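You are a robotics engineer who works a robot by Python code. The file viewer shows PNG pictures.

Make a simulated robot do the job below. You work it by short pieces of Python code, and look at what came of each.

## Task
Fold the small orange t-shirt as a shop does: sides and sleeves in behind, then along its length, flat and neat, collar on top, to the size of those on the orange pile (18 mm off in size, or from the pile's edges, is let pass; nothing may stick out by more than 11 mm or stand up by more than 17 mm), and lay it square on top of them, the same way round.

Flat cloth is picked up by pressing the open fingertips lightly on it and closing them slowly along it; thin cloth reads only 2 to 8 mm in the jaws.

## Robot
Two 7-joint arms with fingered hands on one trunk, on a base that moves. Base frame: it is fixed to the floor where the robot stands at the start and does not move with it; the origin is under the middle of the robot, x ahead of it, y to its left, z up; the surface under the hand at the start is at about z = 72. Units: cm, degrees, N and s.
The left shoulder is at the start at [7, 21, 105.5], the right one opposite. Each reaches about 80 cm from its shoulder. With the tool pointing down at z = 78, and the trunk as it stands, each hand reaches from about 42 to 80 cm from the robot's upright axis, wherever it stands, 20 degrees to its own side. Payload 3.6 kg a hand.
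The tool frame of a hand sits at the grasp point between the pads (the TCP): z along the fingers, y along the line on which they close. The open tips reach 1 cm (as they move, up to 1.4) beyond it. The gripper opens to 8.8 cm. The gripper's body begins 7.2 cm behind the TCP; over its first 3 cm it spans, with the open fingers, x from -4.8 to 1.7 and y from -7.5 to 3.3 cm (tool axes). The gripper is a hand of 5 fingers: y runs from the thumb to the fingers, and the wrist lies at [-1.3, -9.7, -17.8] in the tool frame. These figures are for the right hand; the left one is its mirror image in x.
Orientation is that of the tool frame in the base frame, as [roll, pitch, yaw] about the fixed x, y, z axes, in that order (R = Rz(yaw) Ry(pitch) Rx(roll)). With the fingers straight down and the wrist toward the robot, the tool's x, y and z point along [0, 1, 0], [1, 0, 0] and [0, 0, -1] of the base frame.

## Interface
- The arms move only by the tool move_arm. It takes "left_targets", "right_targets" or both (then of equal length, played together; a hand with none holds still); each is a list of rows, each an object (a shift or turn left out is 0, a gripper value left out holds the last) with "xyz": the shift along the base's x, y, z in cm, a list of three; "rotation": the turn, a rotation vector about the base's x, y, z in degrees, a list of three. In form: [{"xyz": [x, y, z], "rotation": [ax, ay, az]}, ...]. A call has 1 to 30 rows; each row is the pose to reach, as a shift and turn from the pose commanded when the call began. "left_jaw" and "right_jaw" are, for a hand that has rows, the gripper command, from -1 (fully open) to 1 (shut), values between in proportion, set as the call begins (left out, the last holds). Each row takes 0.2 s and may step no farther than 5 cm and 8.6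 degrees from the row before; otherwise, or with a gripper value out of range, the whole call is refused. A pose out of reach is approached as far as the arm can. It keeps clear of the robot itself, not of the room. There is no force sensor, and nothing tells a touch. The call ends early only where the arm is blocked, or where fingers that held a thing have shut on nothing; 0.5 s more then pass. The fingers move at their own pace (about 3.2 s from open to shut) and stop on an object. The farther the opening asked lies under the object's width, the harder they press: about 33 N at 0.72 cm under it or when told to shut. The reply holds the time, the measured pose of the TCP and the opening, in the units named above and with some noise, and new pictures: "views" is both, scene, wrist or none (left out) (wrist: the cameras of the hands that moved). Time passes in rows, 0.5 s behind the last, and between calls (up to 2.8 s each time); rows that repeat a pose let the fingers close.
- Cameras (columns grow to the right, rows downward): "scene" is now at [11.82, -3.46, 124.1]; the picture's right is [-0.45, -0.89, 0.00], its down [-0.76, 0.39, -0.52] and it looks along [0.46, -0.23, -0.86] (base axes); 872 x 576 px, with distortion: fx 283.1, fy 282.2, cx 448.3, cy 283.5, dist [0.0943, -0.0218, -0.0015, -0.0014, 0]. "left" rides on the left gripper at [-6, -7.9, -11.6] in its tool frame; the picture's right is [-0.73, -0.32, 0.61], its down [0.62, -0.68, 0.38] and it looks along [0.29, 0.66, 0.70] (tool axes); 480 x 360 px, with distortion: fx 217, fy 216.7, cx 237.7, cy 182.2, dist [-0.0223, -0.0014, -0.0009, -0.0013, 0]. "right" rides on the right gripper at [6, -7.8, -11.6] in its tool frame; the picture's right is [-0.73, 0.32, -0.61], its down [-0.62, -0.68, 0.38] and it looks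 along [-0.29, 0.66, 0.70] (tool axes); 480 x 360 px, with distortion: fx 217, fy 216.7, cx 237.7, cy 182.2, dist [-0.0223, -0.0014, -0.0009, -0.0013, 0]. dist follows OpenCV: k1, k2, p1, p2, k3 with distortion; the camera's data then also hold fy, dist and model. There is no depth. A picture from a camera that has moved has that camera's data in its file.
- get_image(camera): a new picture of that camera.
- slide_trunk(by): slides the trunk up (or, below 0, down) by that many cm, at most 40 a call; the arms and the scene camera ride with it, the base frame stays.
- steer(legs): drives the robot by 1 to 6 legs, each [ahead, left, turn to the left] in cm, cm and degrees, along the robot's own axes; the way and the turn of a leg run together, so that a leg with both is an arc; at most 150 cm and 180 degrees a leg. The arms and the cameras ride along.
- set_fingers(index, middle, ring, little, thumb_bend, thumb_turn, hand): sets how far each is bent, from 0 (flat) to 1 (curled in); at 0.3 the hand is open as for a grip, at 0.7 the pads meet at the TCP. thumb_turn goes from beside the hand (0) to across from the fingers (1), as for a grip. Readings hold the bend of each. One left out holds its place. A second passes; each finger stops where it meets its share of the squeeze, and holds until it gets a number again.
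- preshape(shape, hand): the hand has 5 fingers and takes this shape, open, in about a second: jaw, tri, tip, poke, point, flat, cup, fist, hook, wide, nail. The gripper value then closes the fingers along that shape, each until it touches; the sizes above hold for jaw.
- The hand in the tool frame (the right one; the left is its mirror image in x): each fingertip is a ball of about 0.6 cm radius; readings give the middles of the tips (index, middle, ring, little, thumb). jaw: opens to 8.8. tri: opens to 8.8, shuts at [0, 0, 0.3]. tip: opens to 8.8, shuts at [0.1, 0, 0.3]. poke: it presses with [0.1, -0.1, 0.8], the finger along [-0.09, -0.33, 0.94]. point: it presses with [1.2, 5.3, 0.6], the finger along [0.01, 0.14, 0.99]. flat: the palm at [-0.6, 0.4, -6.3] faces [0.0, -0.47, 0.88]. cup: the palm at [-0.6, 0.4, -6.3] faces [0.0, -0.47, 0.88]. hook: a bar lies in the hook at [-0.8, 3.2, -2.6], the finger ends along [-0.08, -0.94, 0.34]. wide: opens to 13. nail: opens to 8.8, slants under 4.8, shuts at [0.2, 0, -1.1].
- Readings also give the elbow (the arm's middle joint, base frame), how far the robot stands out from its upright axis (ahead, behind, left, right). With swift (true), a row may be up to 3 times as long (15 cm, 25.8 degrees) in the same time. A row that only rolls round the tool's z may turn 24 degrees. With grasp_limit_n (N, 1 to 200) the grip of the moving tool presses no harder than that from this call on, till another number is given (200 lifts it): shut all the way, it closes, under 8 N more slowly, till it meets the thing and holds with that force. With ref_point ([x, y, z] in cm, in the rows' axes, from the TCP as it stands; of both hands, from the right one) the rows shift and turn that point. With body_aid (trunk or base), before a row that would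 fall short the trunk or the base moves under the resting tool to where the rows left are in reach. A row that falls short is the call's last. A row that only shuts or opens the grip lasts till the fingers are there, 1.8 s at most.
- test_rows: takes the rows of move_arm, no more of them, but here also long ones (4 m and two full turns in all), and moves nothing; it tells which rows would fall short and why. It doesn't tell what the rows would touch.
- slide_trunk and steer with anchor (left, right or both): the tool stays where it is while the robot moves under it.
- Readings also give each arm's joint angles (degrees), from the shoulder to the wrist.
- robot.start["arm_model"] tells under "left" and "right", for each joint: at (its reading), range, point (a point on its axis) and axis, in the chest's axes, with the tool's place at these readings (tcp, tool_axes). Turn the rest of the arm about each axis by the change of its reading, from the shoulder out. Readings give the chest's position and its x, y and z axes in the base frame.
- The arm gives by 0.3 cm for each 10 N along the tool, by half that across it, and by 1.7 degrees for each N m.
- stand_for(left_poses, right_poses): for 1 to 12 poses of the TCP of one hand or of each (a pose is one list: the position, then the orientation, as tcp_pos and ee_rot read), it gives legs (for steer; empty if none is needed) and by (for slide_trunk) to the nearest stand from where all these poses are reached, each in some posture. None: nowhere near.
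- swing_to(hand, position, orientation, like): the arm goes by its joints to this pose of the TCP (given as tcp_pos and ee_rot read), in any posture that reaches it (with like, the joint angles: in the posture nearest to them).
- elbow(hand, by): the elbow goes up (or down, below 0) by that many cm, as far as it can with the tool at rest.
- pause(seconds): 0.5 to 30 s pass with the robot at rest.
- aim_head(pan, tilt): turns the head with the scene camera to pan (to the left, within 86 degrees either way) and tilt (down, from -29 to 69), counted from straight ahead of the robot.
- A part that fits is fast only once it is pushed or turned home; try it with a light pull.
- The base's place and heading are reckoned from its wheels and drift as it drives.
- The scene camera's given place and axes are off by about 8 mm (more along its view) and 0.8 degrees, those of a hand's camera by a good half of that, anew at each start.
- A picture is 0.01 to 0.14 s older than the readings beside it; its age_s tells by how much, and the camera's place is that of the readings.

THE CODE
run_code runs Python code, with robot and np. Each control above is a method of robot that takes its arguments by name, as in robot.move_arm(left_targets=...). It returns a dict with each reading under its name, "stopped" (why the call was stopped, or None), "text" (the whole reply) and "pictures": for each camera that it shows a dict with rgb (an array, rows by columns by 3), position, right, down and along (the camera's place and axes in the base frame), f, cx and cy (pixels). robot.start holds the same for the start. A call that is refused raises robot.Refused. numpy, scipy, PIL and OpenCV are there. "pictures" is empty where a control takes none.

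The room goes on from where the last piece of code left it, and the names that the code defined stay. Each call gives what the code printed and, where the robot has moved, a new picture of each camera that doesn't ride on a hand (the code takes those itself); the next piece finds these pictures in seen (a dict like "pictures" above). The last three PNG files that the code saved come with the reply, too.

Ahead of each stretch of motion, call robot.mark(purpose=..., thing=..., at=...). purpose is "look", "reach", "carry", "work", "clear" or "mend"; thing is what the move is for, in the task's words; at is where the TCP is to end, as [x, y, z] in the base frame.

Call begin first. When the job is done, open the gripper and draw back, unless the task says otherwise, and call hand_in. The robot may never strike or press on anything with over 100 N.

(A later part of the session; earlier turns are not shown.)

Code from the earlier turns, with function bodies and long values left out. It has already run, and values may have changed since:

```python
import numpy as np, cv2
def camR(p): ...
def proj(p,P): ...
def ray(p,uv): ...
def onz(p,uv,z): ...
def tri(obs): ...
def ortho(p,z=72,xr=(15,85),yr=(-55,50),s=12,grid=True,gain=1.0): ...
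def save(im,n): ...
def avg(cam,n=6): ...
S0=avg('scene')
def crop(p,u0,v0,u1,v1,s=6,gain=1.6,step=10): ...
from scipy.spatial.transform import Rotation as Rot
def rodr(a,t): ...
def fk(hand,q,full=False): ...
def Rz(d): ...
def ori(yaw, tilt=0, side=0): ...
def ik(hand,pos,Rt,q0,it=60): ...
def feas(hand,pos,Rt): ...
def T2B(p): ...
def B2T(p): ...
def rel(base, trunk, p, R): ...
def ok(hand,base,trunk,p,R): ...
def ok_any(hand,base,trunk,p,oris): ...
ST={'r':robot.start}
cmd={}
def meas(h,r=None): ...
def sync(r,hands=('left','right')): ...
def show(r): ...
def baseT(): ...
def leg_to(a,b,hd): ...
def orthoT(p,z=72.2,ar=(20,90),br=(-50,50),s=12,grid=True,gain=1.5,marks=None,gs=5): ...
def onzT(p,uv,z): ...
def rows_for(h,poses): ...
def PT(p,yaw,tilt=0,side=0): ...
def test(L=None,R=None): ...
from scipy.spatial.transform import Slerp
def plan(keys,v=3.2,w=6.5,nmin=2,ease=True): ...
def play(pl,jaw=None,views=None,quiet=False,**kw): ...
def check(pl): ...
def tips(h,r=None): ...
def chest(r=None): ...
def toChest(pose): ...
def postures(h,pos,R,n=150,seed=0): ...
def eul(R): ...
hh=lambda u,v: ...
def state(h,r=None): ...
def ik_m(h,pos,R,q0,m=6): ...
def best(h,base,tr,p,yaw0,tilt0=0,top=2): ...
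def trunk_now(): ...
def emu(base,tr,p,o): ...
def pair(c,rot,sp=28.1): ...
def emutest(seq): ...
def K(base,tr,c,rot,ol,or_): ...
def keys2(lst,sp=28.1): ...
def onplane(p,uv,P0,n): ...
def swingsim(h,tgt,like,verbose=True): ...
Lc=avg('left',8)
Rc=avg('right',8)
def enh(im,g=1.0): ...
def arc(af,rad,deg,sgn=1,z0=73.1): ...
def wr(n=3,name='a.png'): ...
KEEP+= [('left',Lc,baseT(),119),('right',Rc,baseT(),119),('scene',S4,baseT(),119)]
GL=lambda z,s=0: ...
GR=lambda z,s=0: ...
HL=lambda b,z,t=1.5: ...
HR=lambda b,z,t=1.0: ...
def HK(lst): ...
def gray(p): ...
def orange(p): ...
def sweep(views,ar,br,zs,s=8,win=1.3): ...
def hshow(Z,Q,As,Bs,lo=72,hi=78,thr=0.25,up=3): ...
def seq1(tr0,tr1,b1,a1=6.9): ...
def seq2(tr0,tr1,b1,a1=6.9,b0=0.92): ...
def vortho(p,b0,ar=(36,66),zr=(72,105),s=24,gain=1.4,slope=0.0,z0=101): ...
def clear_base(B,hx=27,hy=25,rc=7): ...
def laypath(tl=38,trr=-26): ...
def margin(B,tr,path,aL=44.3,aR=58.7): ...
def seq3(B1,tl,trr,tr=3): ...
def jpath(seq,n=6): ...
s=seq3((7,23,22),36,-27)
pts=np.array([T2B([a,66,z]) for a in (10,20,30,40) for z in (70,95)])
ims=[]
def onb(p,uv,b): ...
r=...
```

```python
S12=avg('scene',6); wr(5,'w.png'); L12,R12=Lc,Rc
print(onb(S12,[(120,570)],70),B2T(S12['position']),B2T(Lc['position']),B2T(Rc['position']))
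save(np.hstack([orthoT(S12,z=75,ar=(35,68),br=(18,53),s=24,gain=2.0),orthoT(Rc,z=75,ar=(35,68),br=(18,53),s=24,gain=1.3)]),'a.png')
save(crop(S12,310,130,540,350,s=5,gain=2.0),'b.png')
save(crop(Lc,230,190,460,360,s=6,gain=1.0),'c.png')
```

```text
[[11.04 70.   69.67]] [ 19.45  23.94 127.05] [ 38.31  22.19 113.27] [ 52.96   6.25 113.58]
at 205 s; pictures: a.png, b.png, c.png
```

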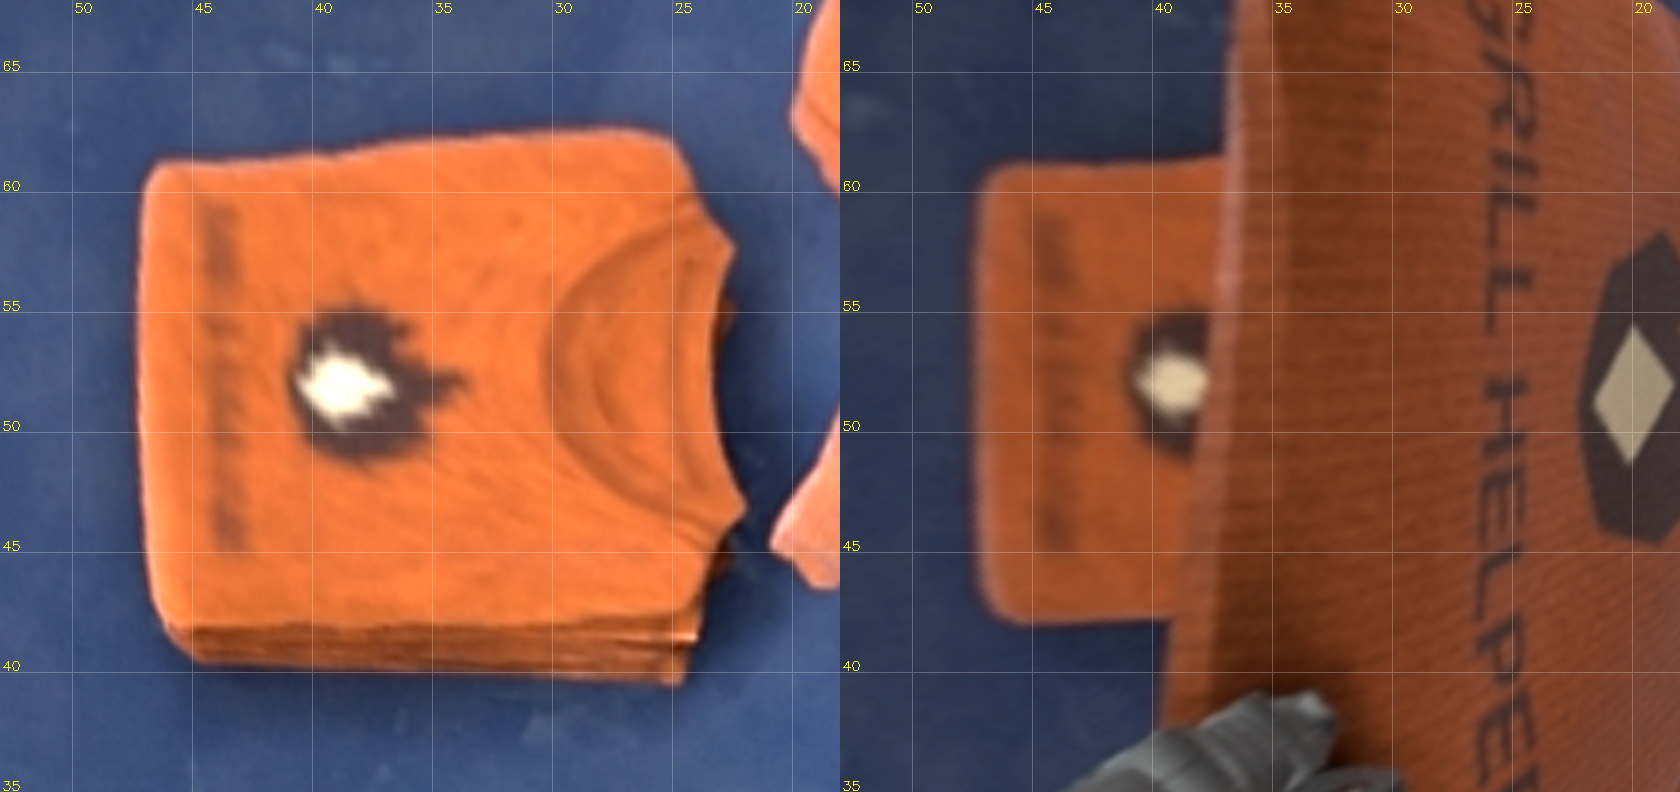

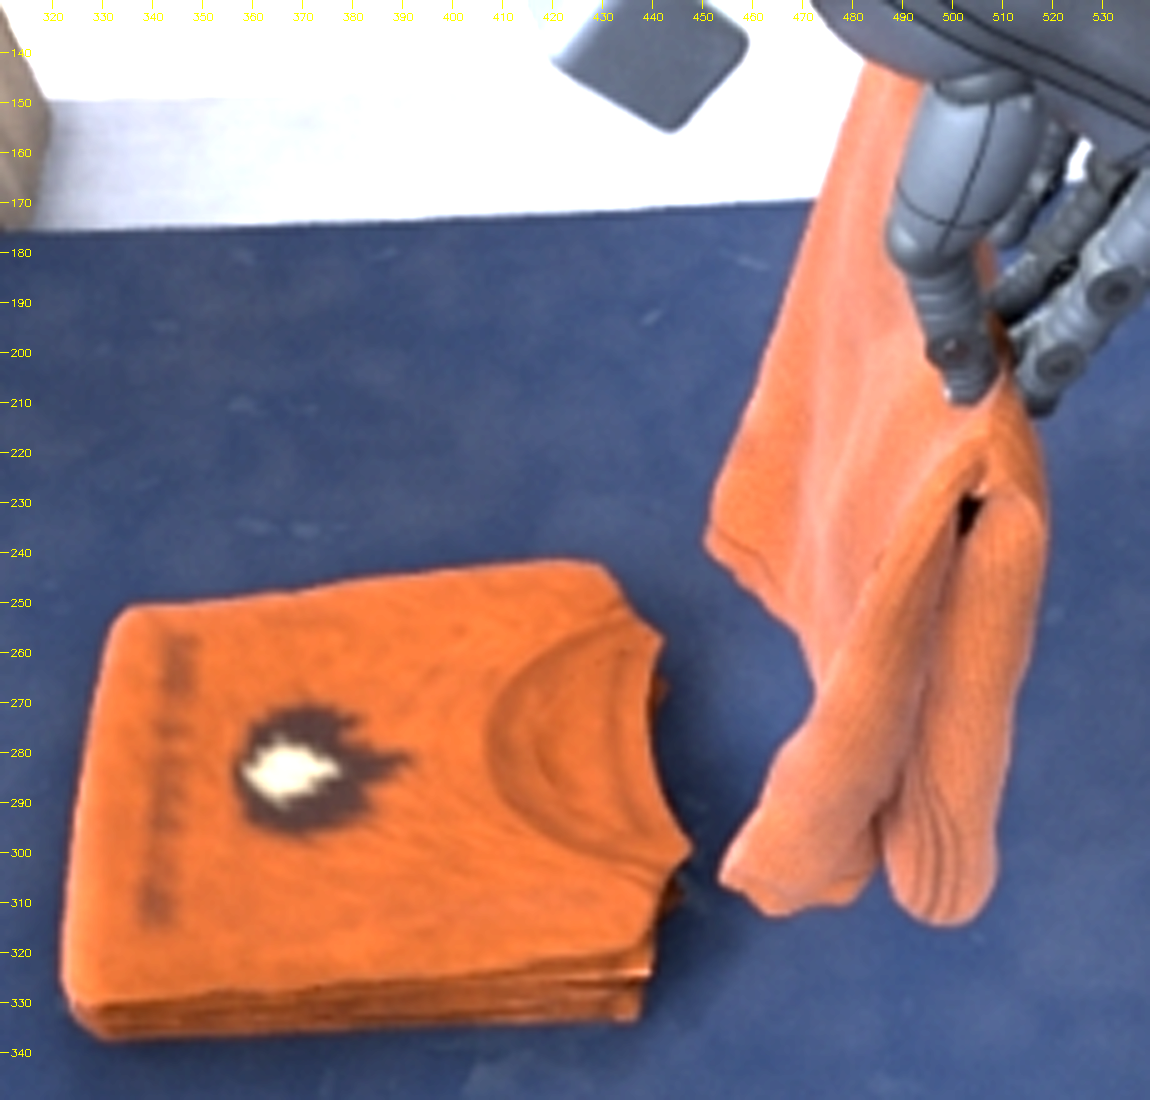

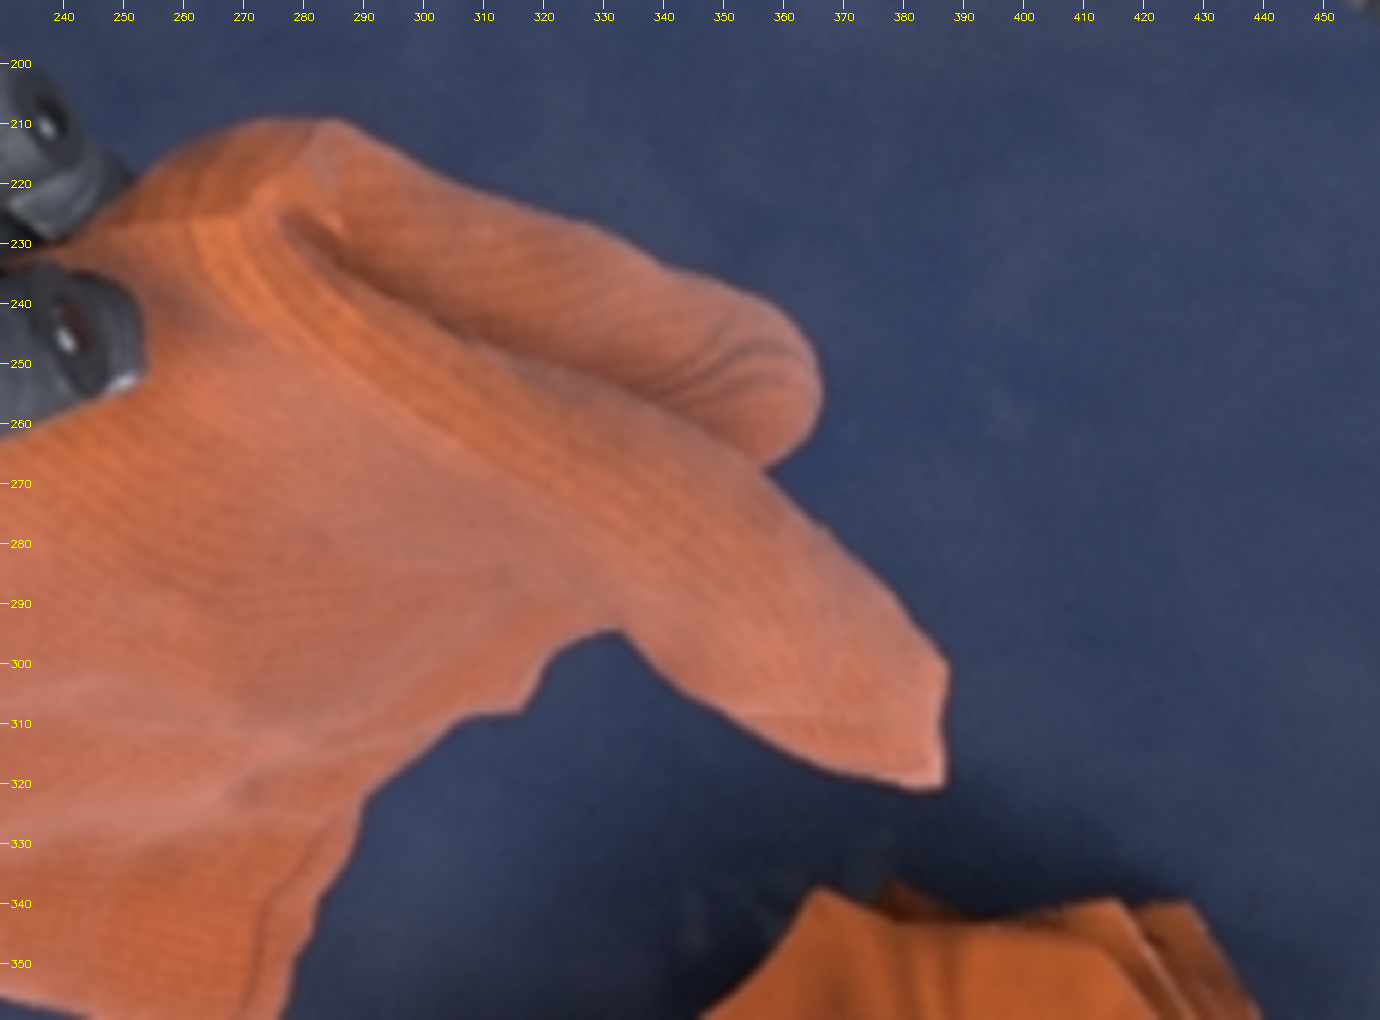

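```python
for nm,o in [('hem near flare',[(S12,(453.6,305)),(L12,(386,320))]),('hem near 2',[(S12,(464,312)),(L12,(387,300))]),('shoulder near',[(S12,(498,314)),(L12,(366,254))]),('pile near collar tip',[(S12,(447.3,299)),(L12,(365.5,337.5))]),('pile bottom near corner',[(S12,(436.5,333)),(L12,(427,340))])]:
    X,e=tri(o); print(nm,B2T(X),e)
print(onzT(S12,[(450.5,238)],80),onzT(S12,[(450.5,238)],78))
for z in (77,79,81): print(z,onzT(L12,[(277,358),(290,322),(316,307),(332,294)],z).round(1).tolist(), onzT(R12,[(126,274),(150,280),(62,231),(5,195)],z).round(1).tolist())
save(crop(R12,0,140,270,300,s=6,gain=2.0),'a.png')
```

```text
hem near flare [42.82 21.27 80.21] [0.1, 0.1]
hem near 2 [41.48 19.53 79.71] [0.17, 0.17]
shoulder near [40.2  13.92 80.46] [0.52, 0.52]
pile near collar tip [47.26 22.   74.3 ] [0.02, 0.02]
pile bottom near corner [41.06 24.78 71.32] [0.04, 0.04]
[[58.96 20.42 80.  ]] [[60.64 20.27 78.  ]]
77 [[60.0, 20.0, 77.0], [55.7, 16.7, 77.0], [50.8, 16.5, 77.0], [47.7, 16.0, 77.0]] [[58.4, 12.5, 77.0], [61.9, 13.5, 77.0], [48.1, 13.0, 77.0], [40.4, 13.0, 77.0]]
79 [[58.8, 20.2, 79.0], [54.7, 17.0, 79.0], [50.1, 16.8, 79.0], [47.1, 16.3, 79.0]] [[58.1, 12.2, 79.0], [61.4, 13.1, 79.0], [48.4, 12.6, 79.0], [41.1, 12.6, 79.0]]
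81 [[57.6, 20.3, 81.0], [53.8, 17.3, 81.0], [49.4, 17.1, 81.0], [46.6, 16.7, 81.0]] [[57.8, 11.9, 81.0], [60.9, 12.7, 81.0], [48.7, 12.2, 81.0], [41.8, 12.3, 81.0]]
at 205 s; pictures: a.png
```

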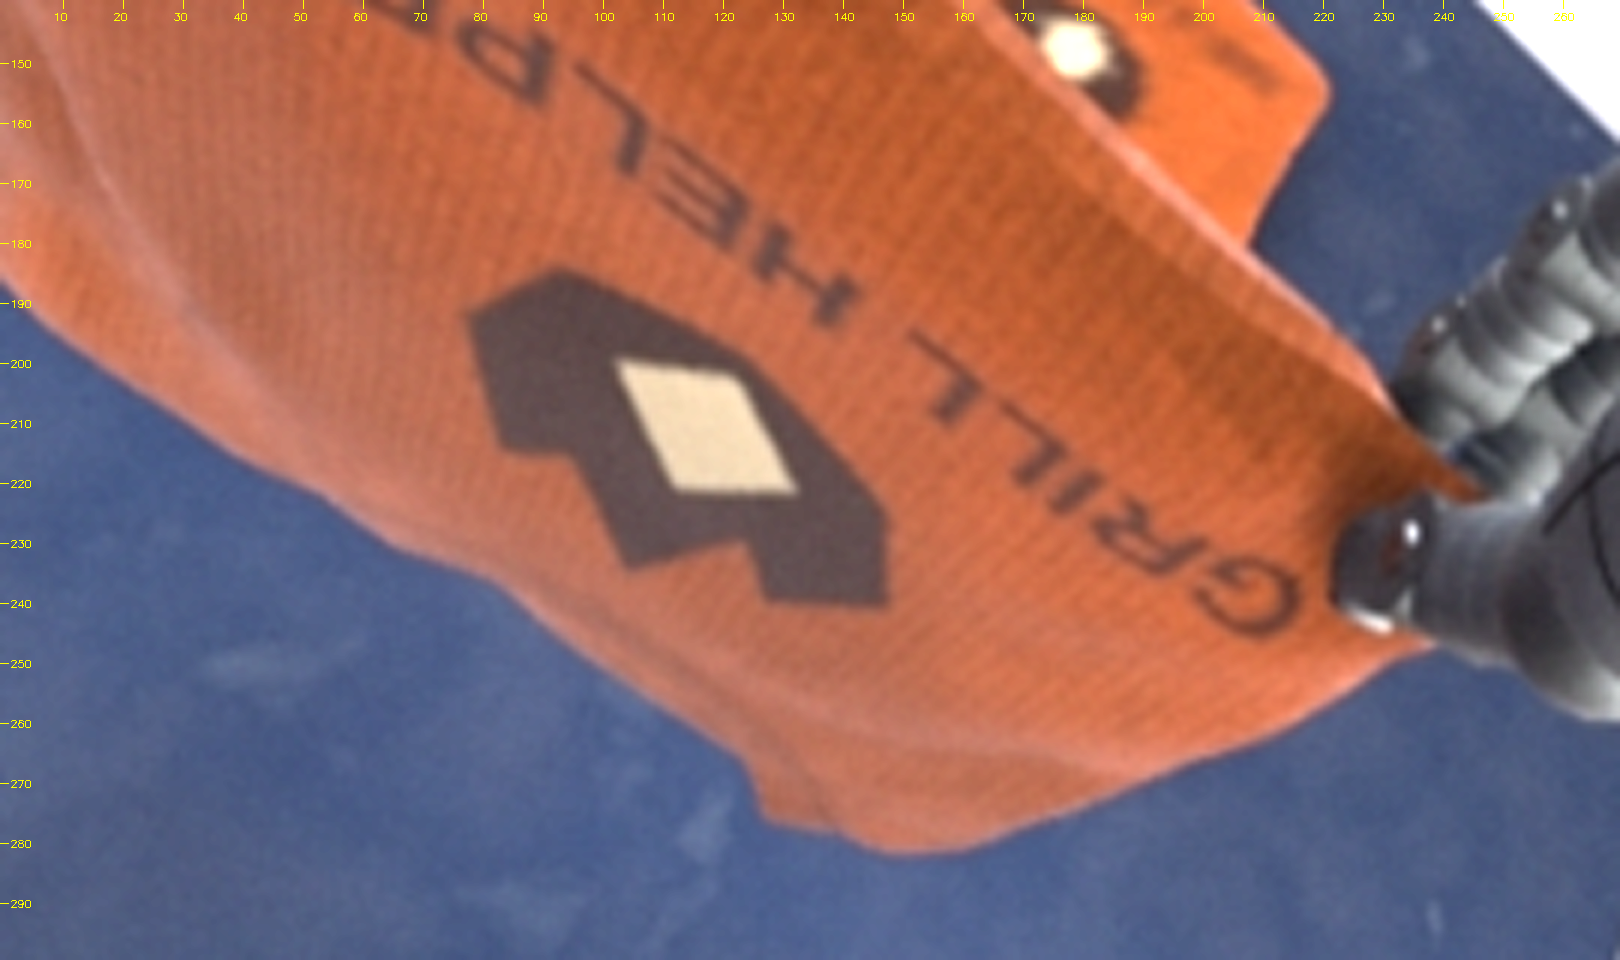

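```python
OFF={'left':np.array([0,-0.67,0.3]),'right':np.array([0,0.1,0.3])}
def PP(h,p,yaw,tilt=0,side=0):
    P,R=PT(p,yaw,tilt,side); return P-R@OFF[h],R
def LK(lst,aL=44.55,aR=58.95):
    return {'left':[PP('left',[aL,b,z],-90,tl) for b,z,tl,tr in lst],'right':[PP('right',[aR,b,z],90,tr) for b,z,tl,tr in lst]}
full=[(15.5,96.3,2,0),(23,95.0,5,-3),(31,92.3,14,-10),(37.5,86.5,24,-17),(42.5,81,31,-23),(46.4,77.3,36,-27)]
print(check(plan(LK(full),v=2.0)))
pl=plan(LK(full[:3]),v=1.8)
if check(pl):
    r=play(pl)
    wr(3,'a.png'); S13=avg('scene',4)
    save(crop(S13,300,130,540,350,s=5,gain=2.0),'b.png')
```

```text
24 rows: ['every row is in reach']
True
14 rows: ['every row is in reach']
t 208.6 stopped None base [9.91, 21.84, 15.8] chest [9.92, 21.85, 108.58]
  left T [44.54 30.45 92.73] err [-0.01  0.03 -0.02] rot [166.2, 0.1, -6.3] open 0.0 q [79.8, 27.9, -79.5, 107.9, 114.0, -56.7, -41.1] elb [34.2, 63.1, 104.1]
  right T [58.92 31.01 92.62] err [-0.02  0.06  0.01] rot [-170.1, -0.2, 173.8] open 0.03 q [94.5, 45.3, -89.9, 100.7, 99.7, -66.2, -13.3] elb [50.2, -8.9, 110.5]
at 209 s; pictures: scene, a.png, b.png
```

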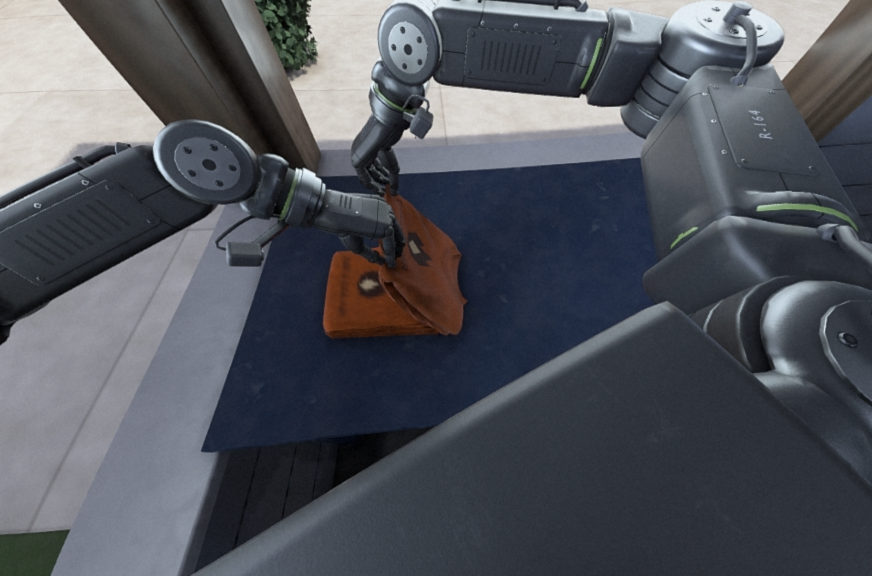

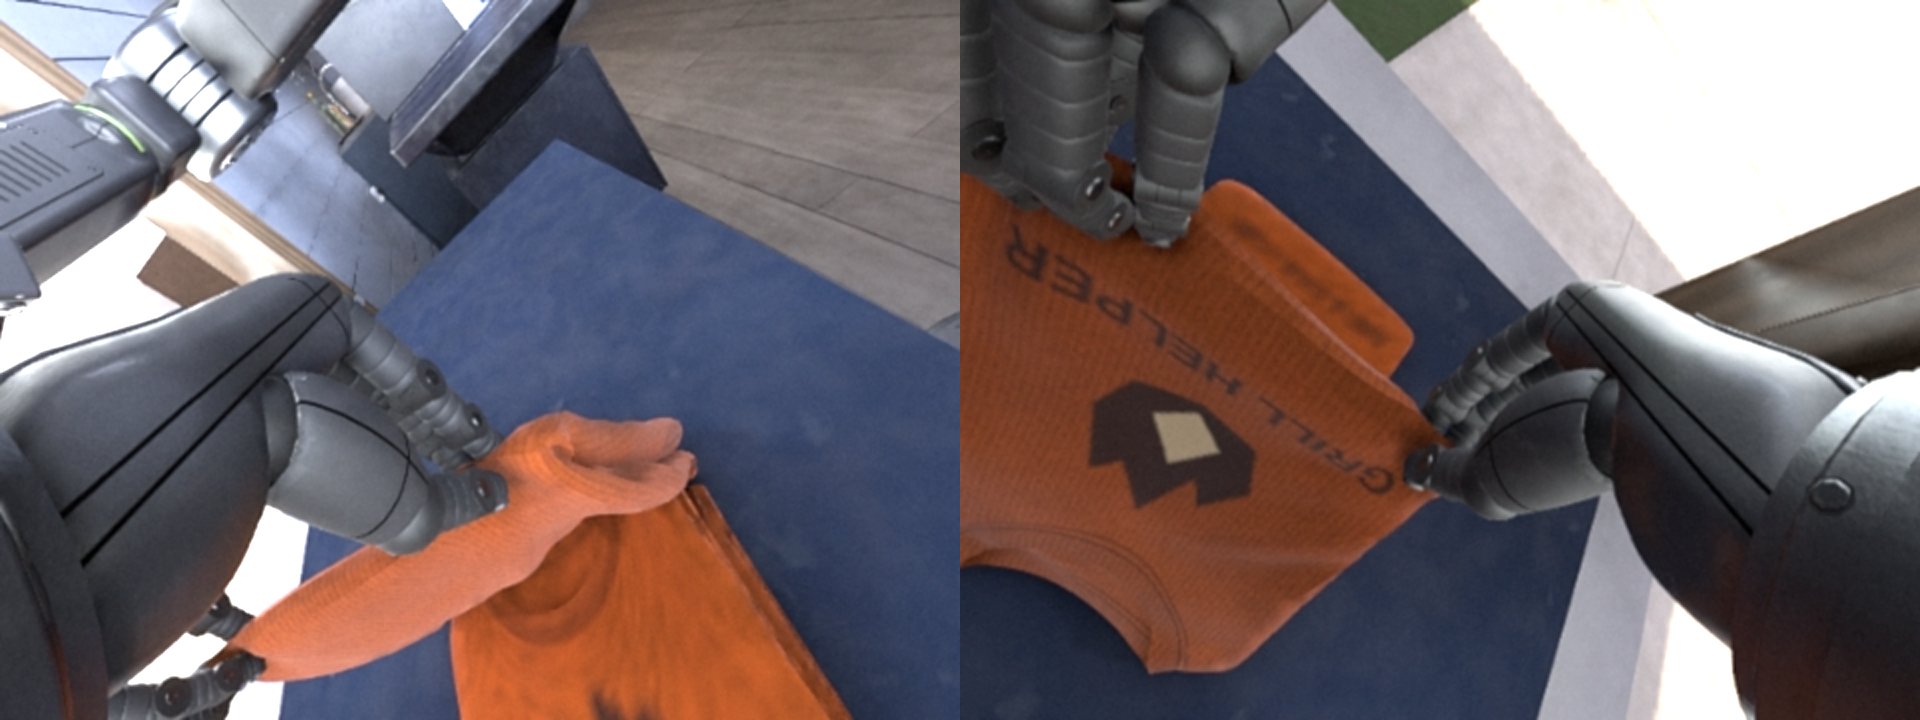

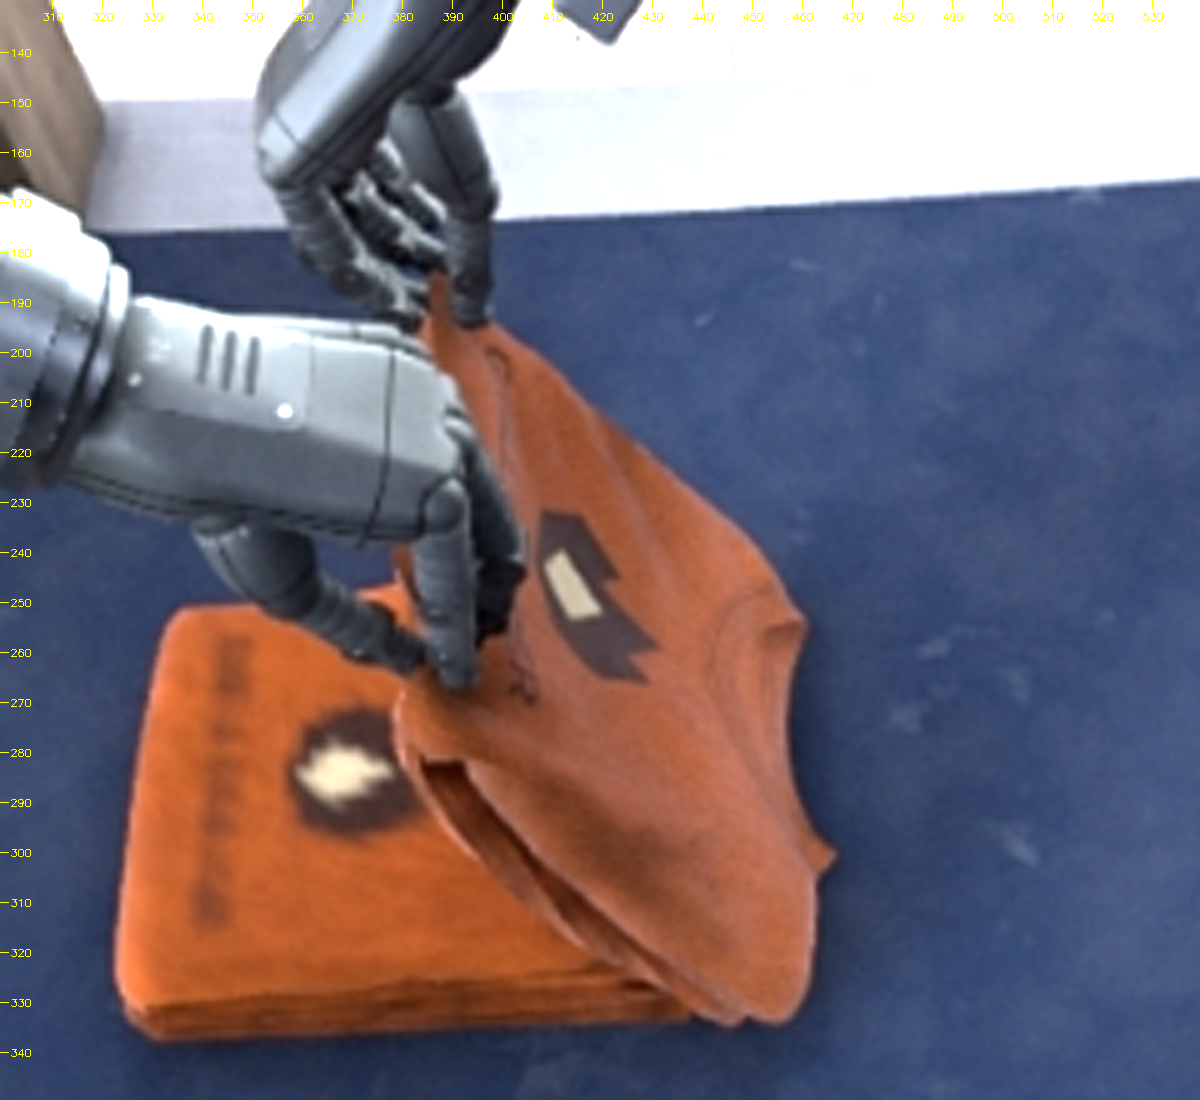

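```python
save(np.hstack([orthoT(S13,z=75,ar=(35,68),br=(13,40),s=22,gain=2.0),orthoT(Rc,z=75,ar=(35,68),br=(13,40),s=22,gain=1.6),orthoT(Lc,z=75,ar=(35,68),br=(13,40),s=22,gain=1.1)]),'a.png')
save(crop(Lc,230,180,390,290,s=8,gain=1.0),'c.png')
for nm,o in [('far tip',[(S13,(460,254.5)),(Rc,(96,336))]),('shoulder near',[(S13,(455,334)),(Lc,(339,214))]),('hem near',[(S13,(446,334)),(Lc,(348,231))])]:
    X,e=tri(o); print(nm,B2T(X),e)
```

```text
far tip [59.15 18.35 73.79] [0.11, 0.11]
shoulder near [39.76 21.12 73.88] [0.13, 0.13]
hem near [40.43 22.92 72.12] [0.02, 0.02]
at 209 s; pictures: a.png, c.png
```

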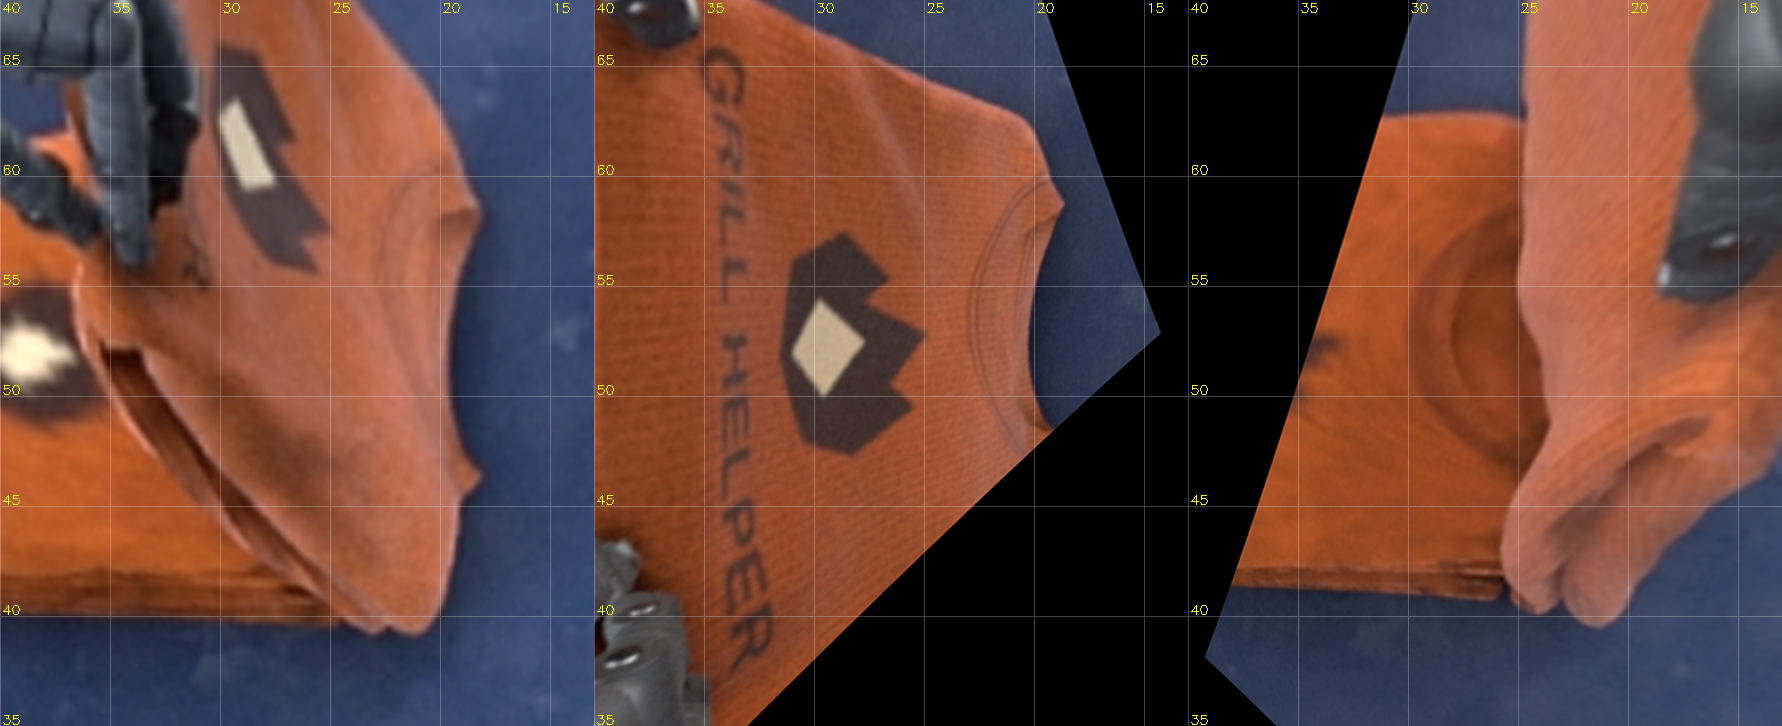

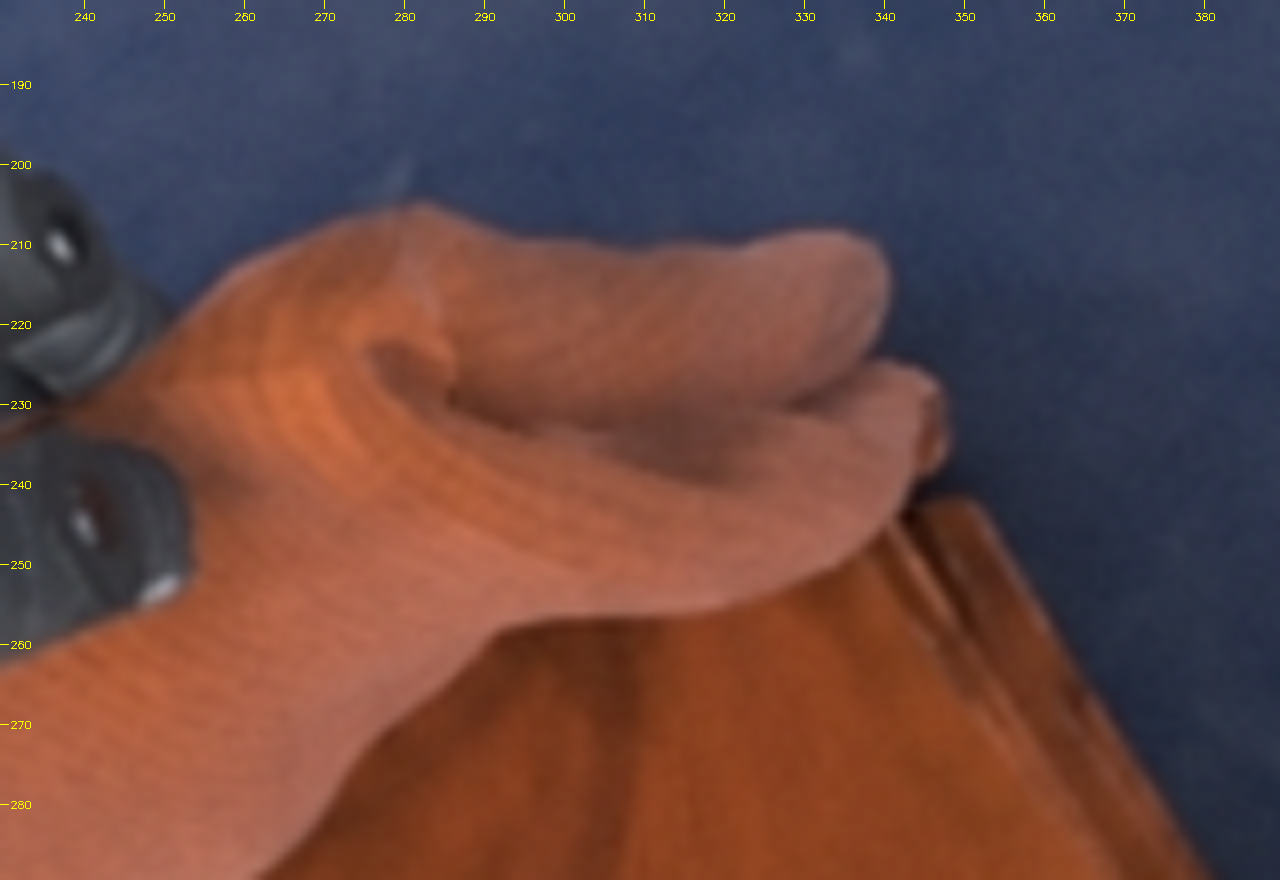

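```python
pl=plan(LK(full[3:],aL=45.25,aR=59.65),v=1.6)
if check(pl):
    r=play(pl)
    wr(3,'a.png'); S14=avg('scene',4)
    save(crop(S14,280,170,500,360,s=5,gain=2.0),'b.png')
    save(np.hstack([orthoT(S14,z=76.3,ar=(35,68),br=(17,52),s=22,gain=2.0),orthoT(Rc,z=76.3,ar=(35,68),br=(17,52),s=22,gain=1.6)]),'c.png')
```

```text
16 rows: ['every row is in reach']
t 212.5 stopped None base [9.91, 21.84, 15.8] chest [9.84, 21.93, 108.44]
  left T [45.17 46.16 77.98] err [-0.07  0.13  0.04] rot [143.9, 0.0, -6.3] open 0.0 q [51.2, 39.1, -68.5, 78.4, 137.3, -74.0, -96.2] elb [25.4, 66.2, 93.3]
  right T [59.56 46.53 77.67] err [-0.08  0.09  0.06] rot [-152.8, -0.2, 173.6] open 0.0 q [82.4, 0.7, -98.6, 49.0, 93.4, -69.1, -19.6] elb [50.6, 14.3, 103.9]
at 213 s; pictures: scene, a.png, b.png, c.png
```

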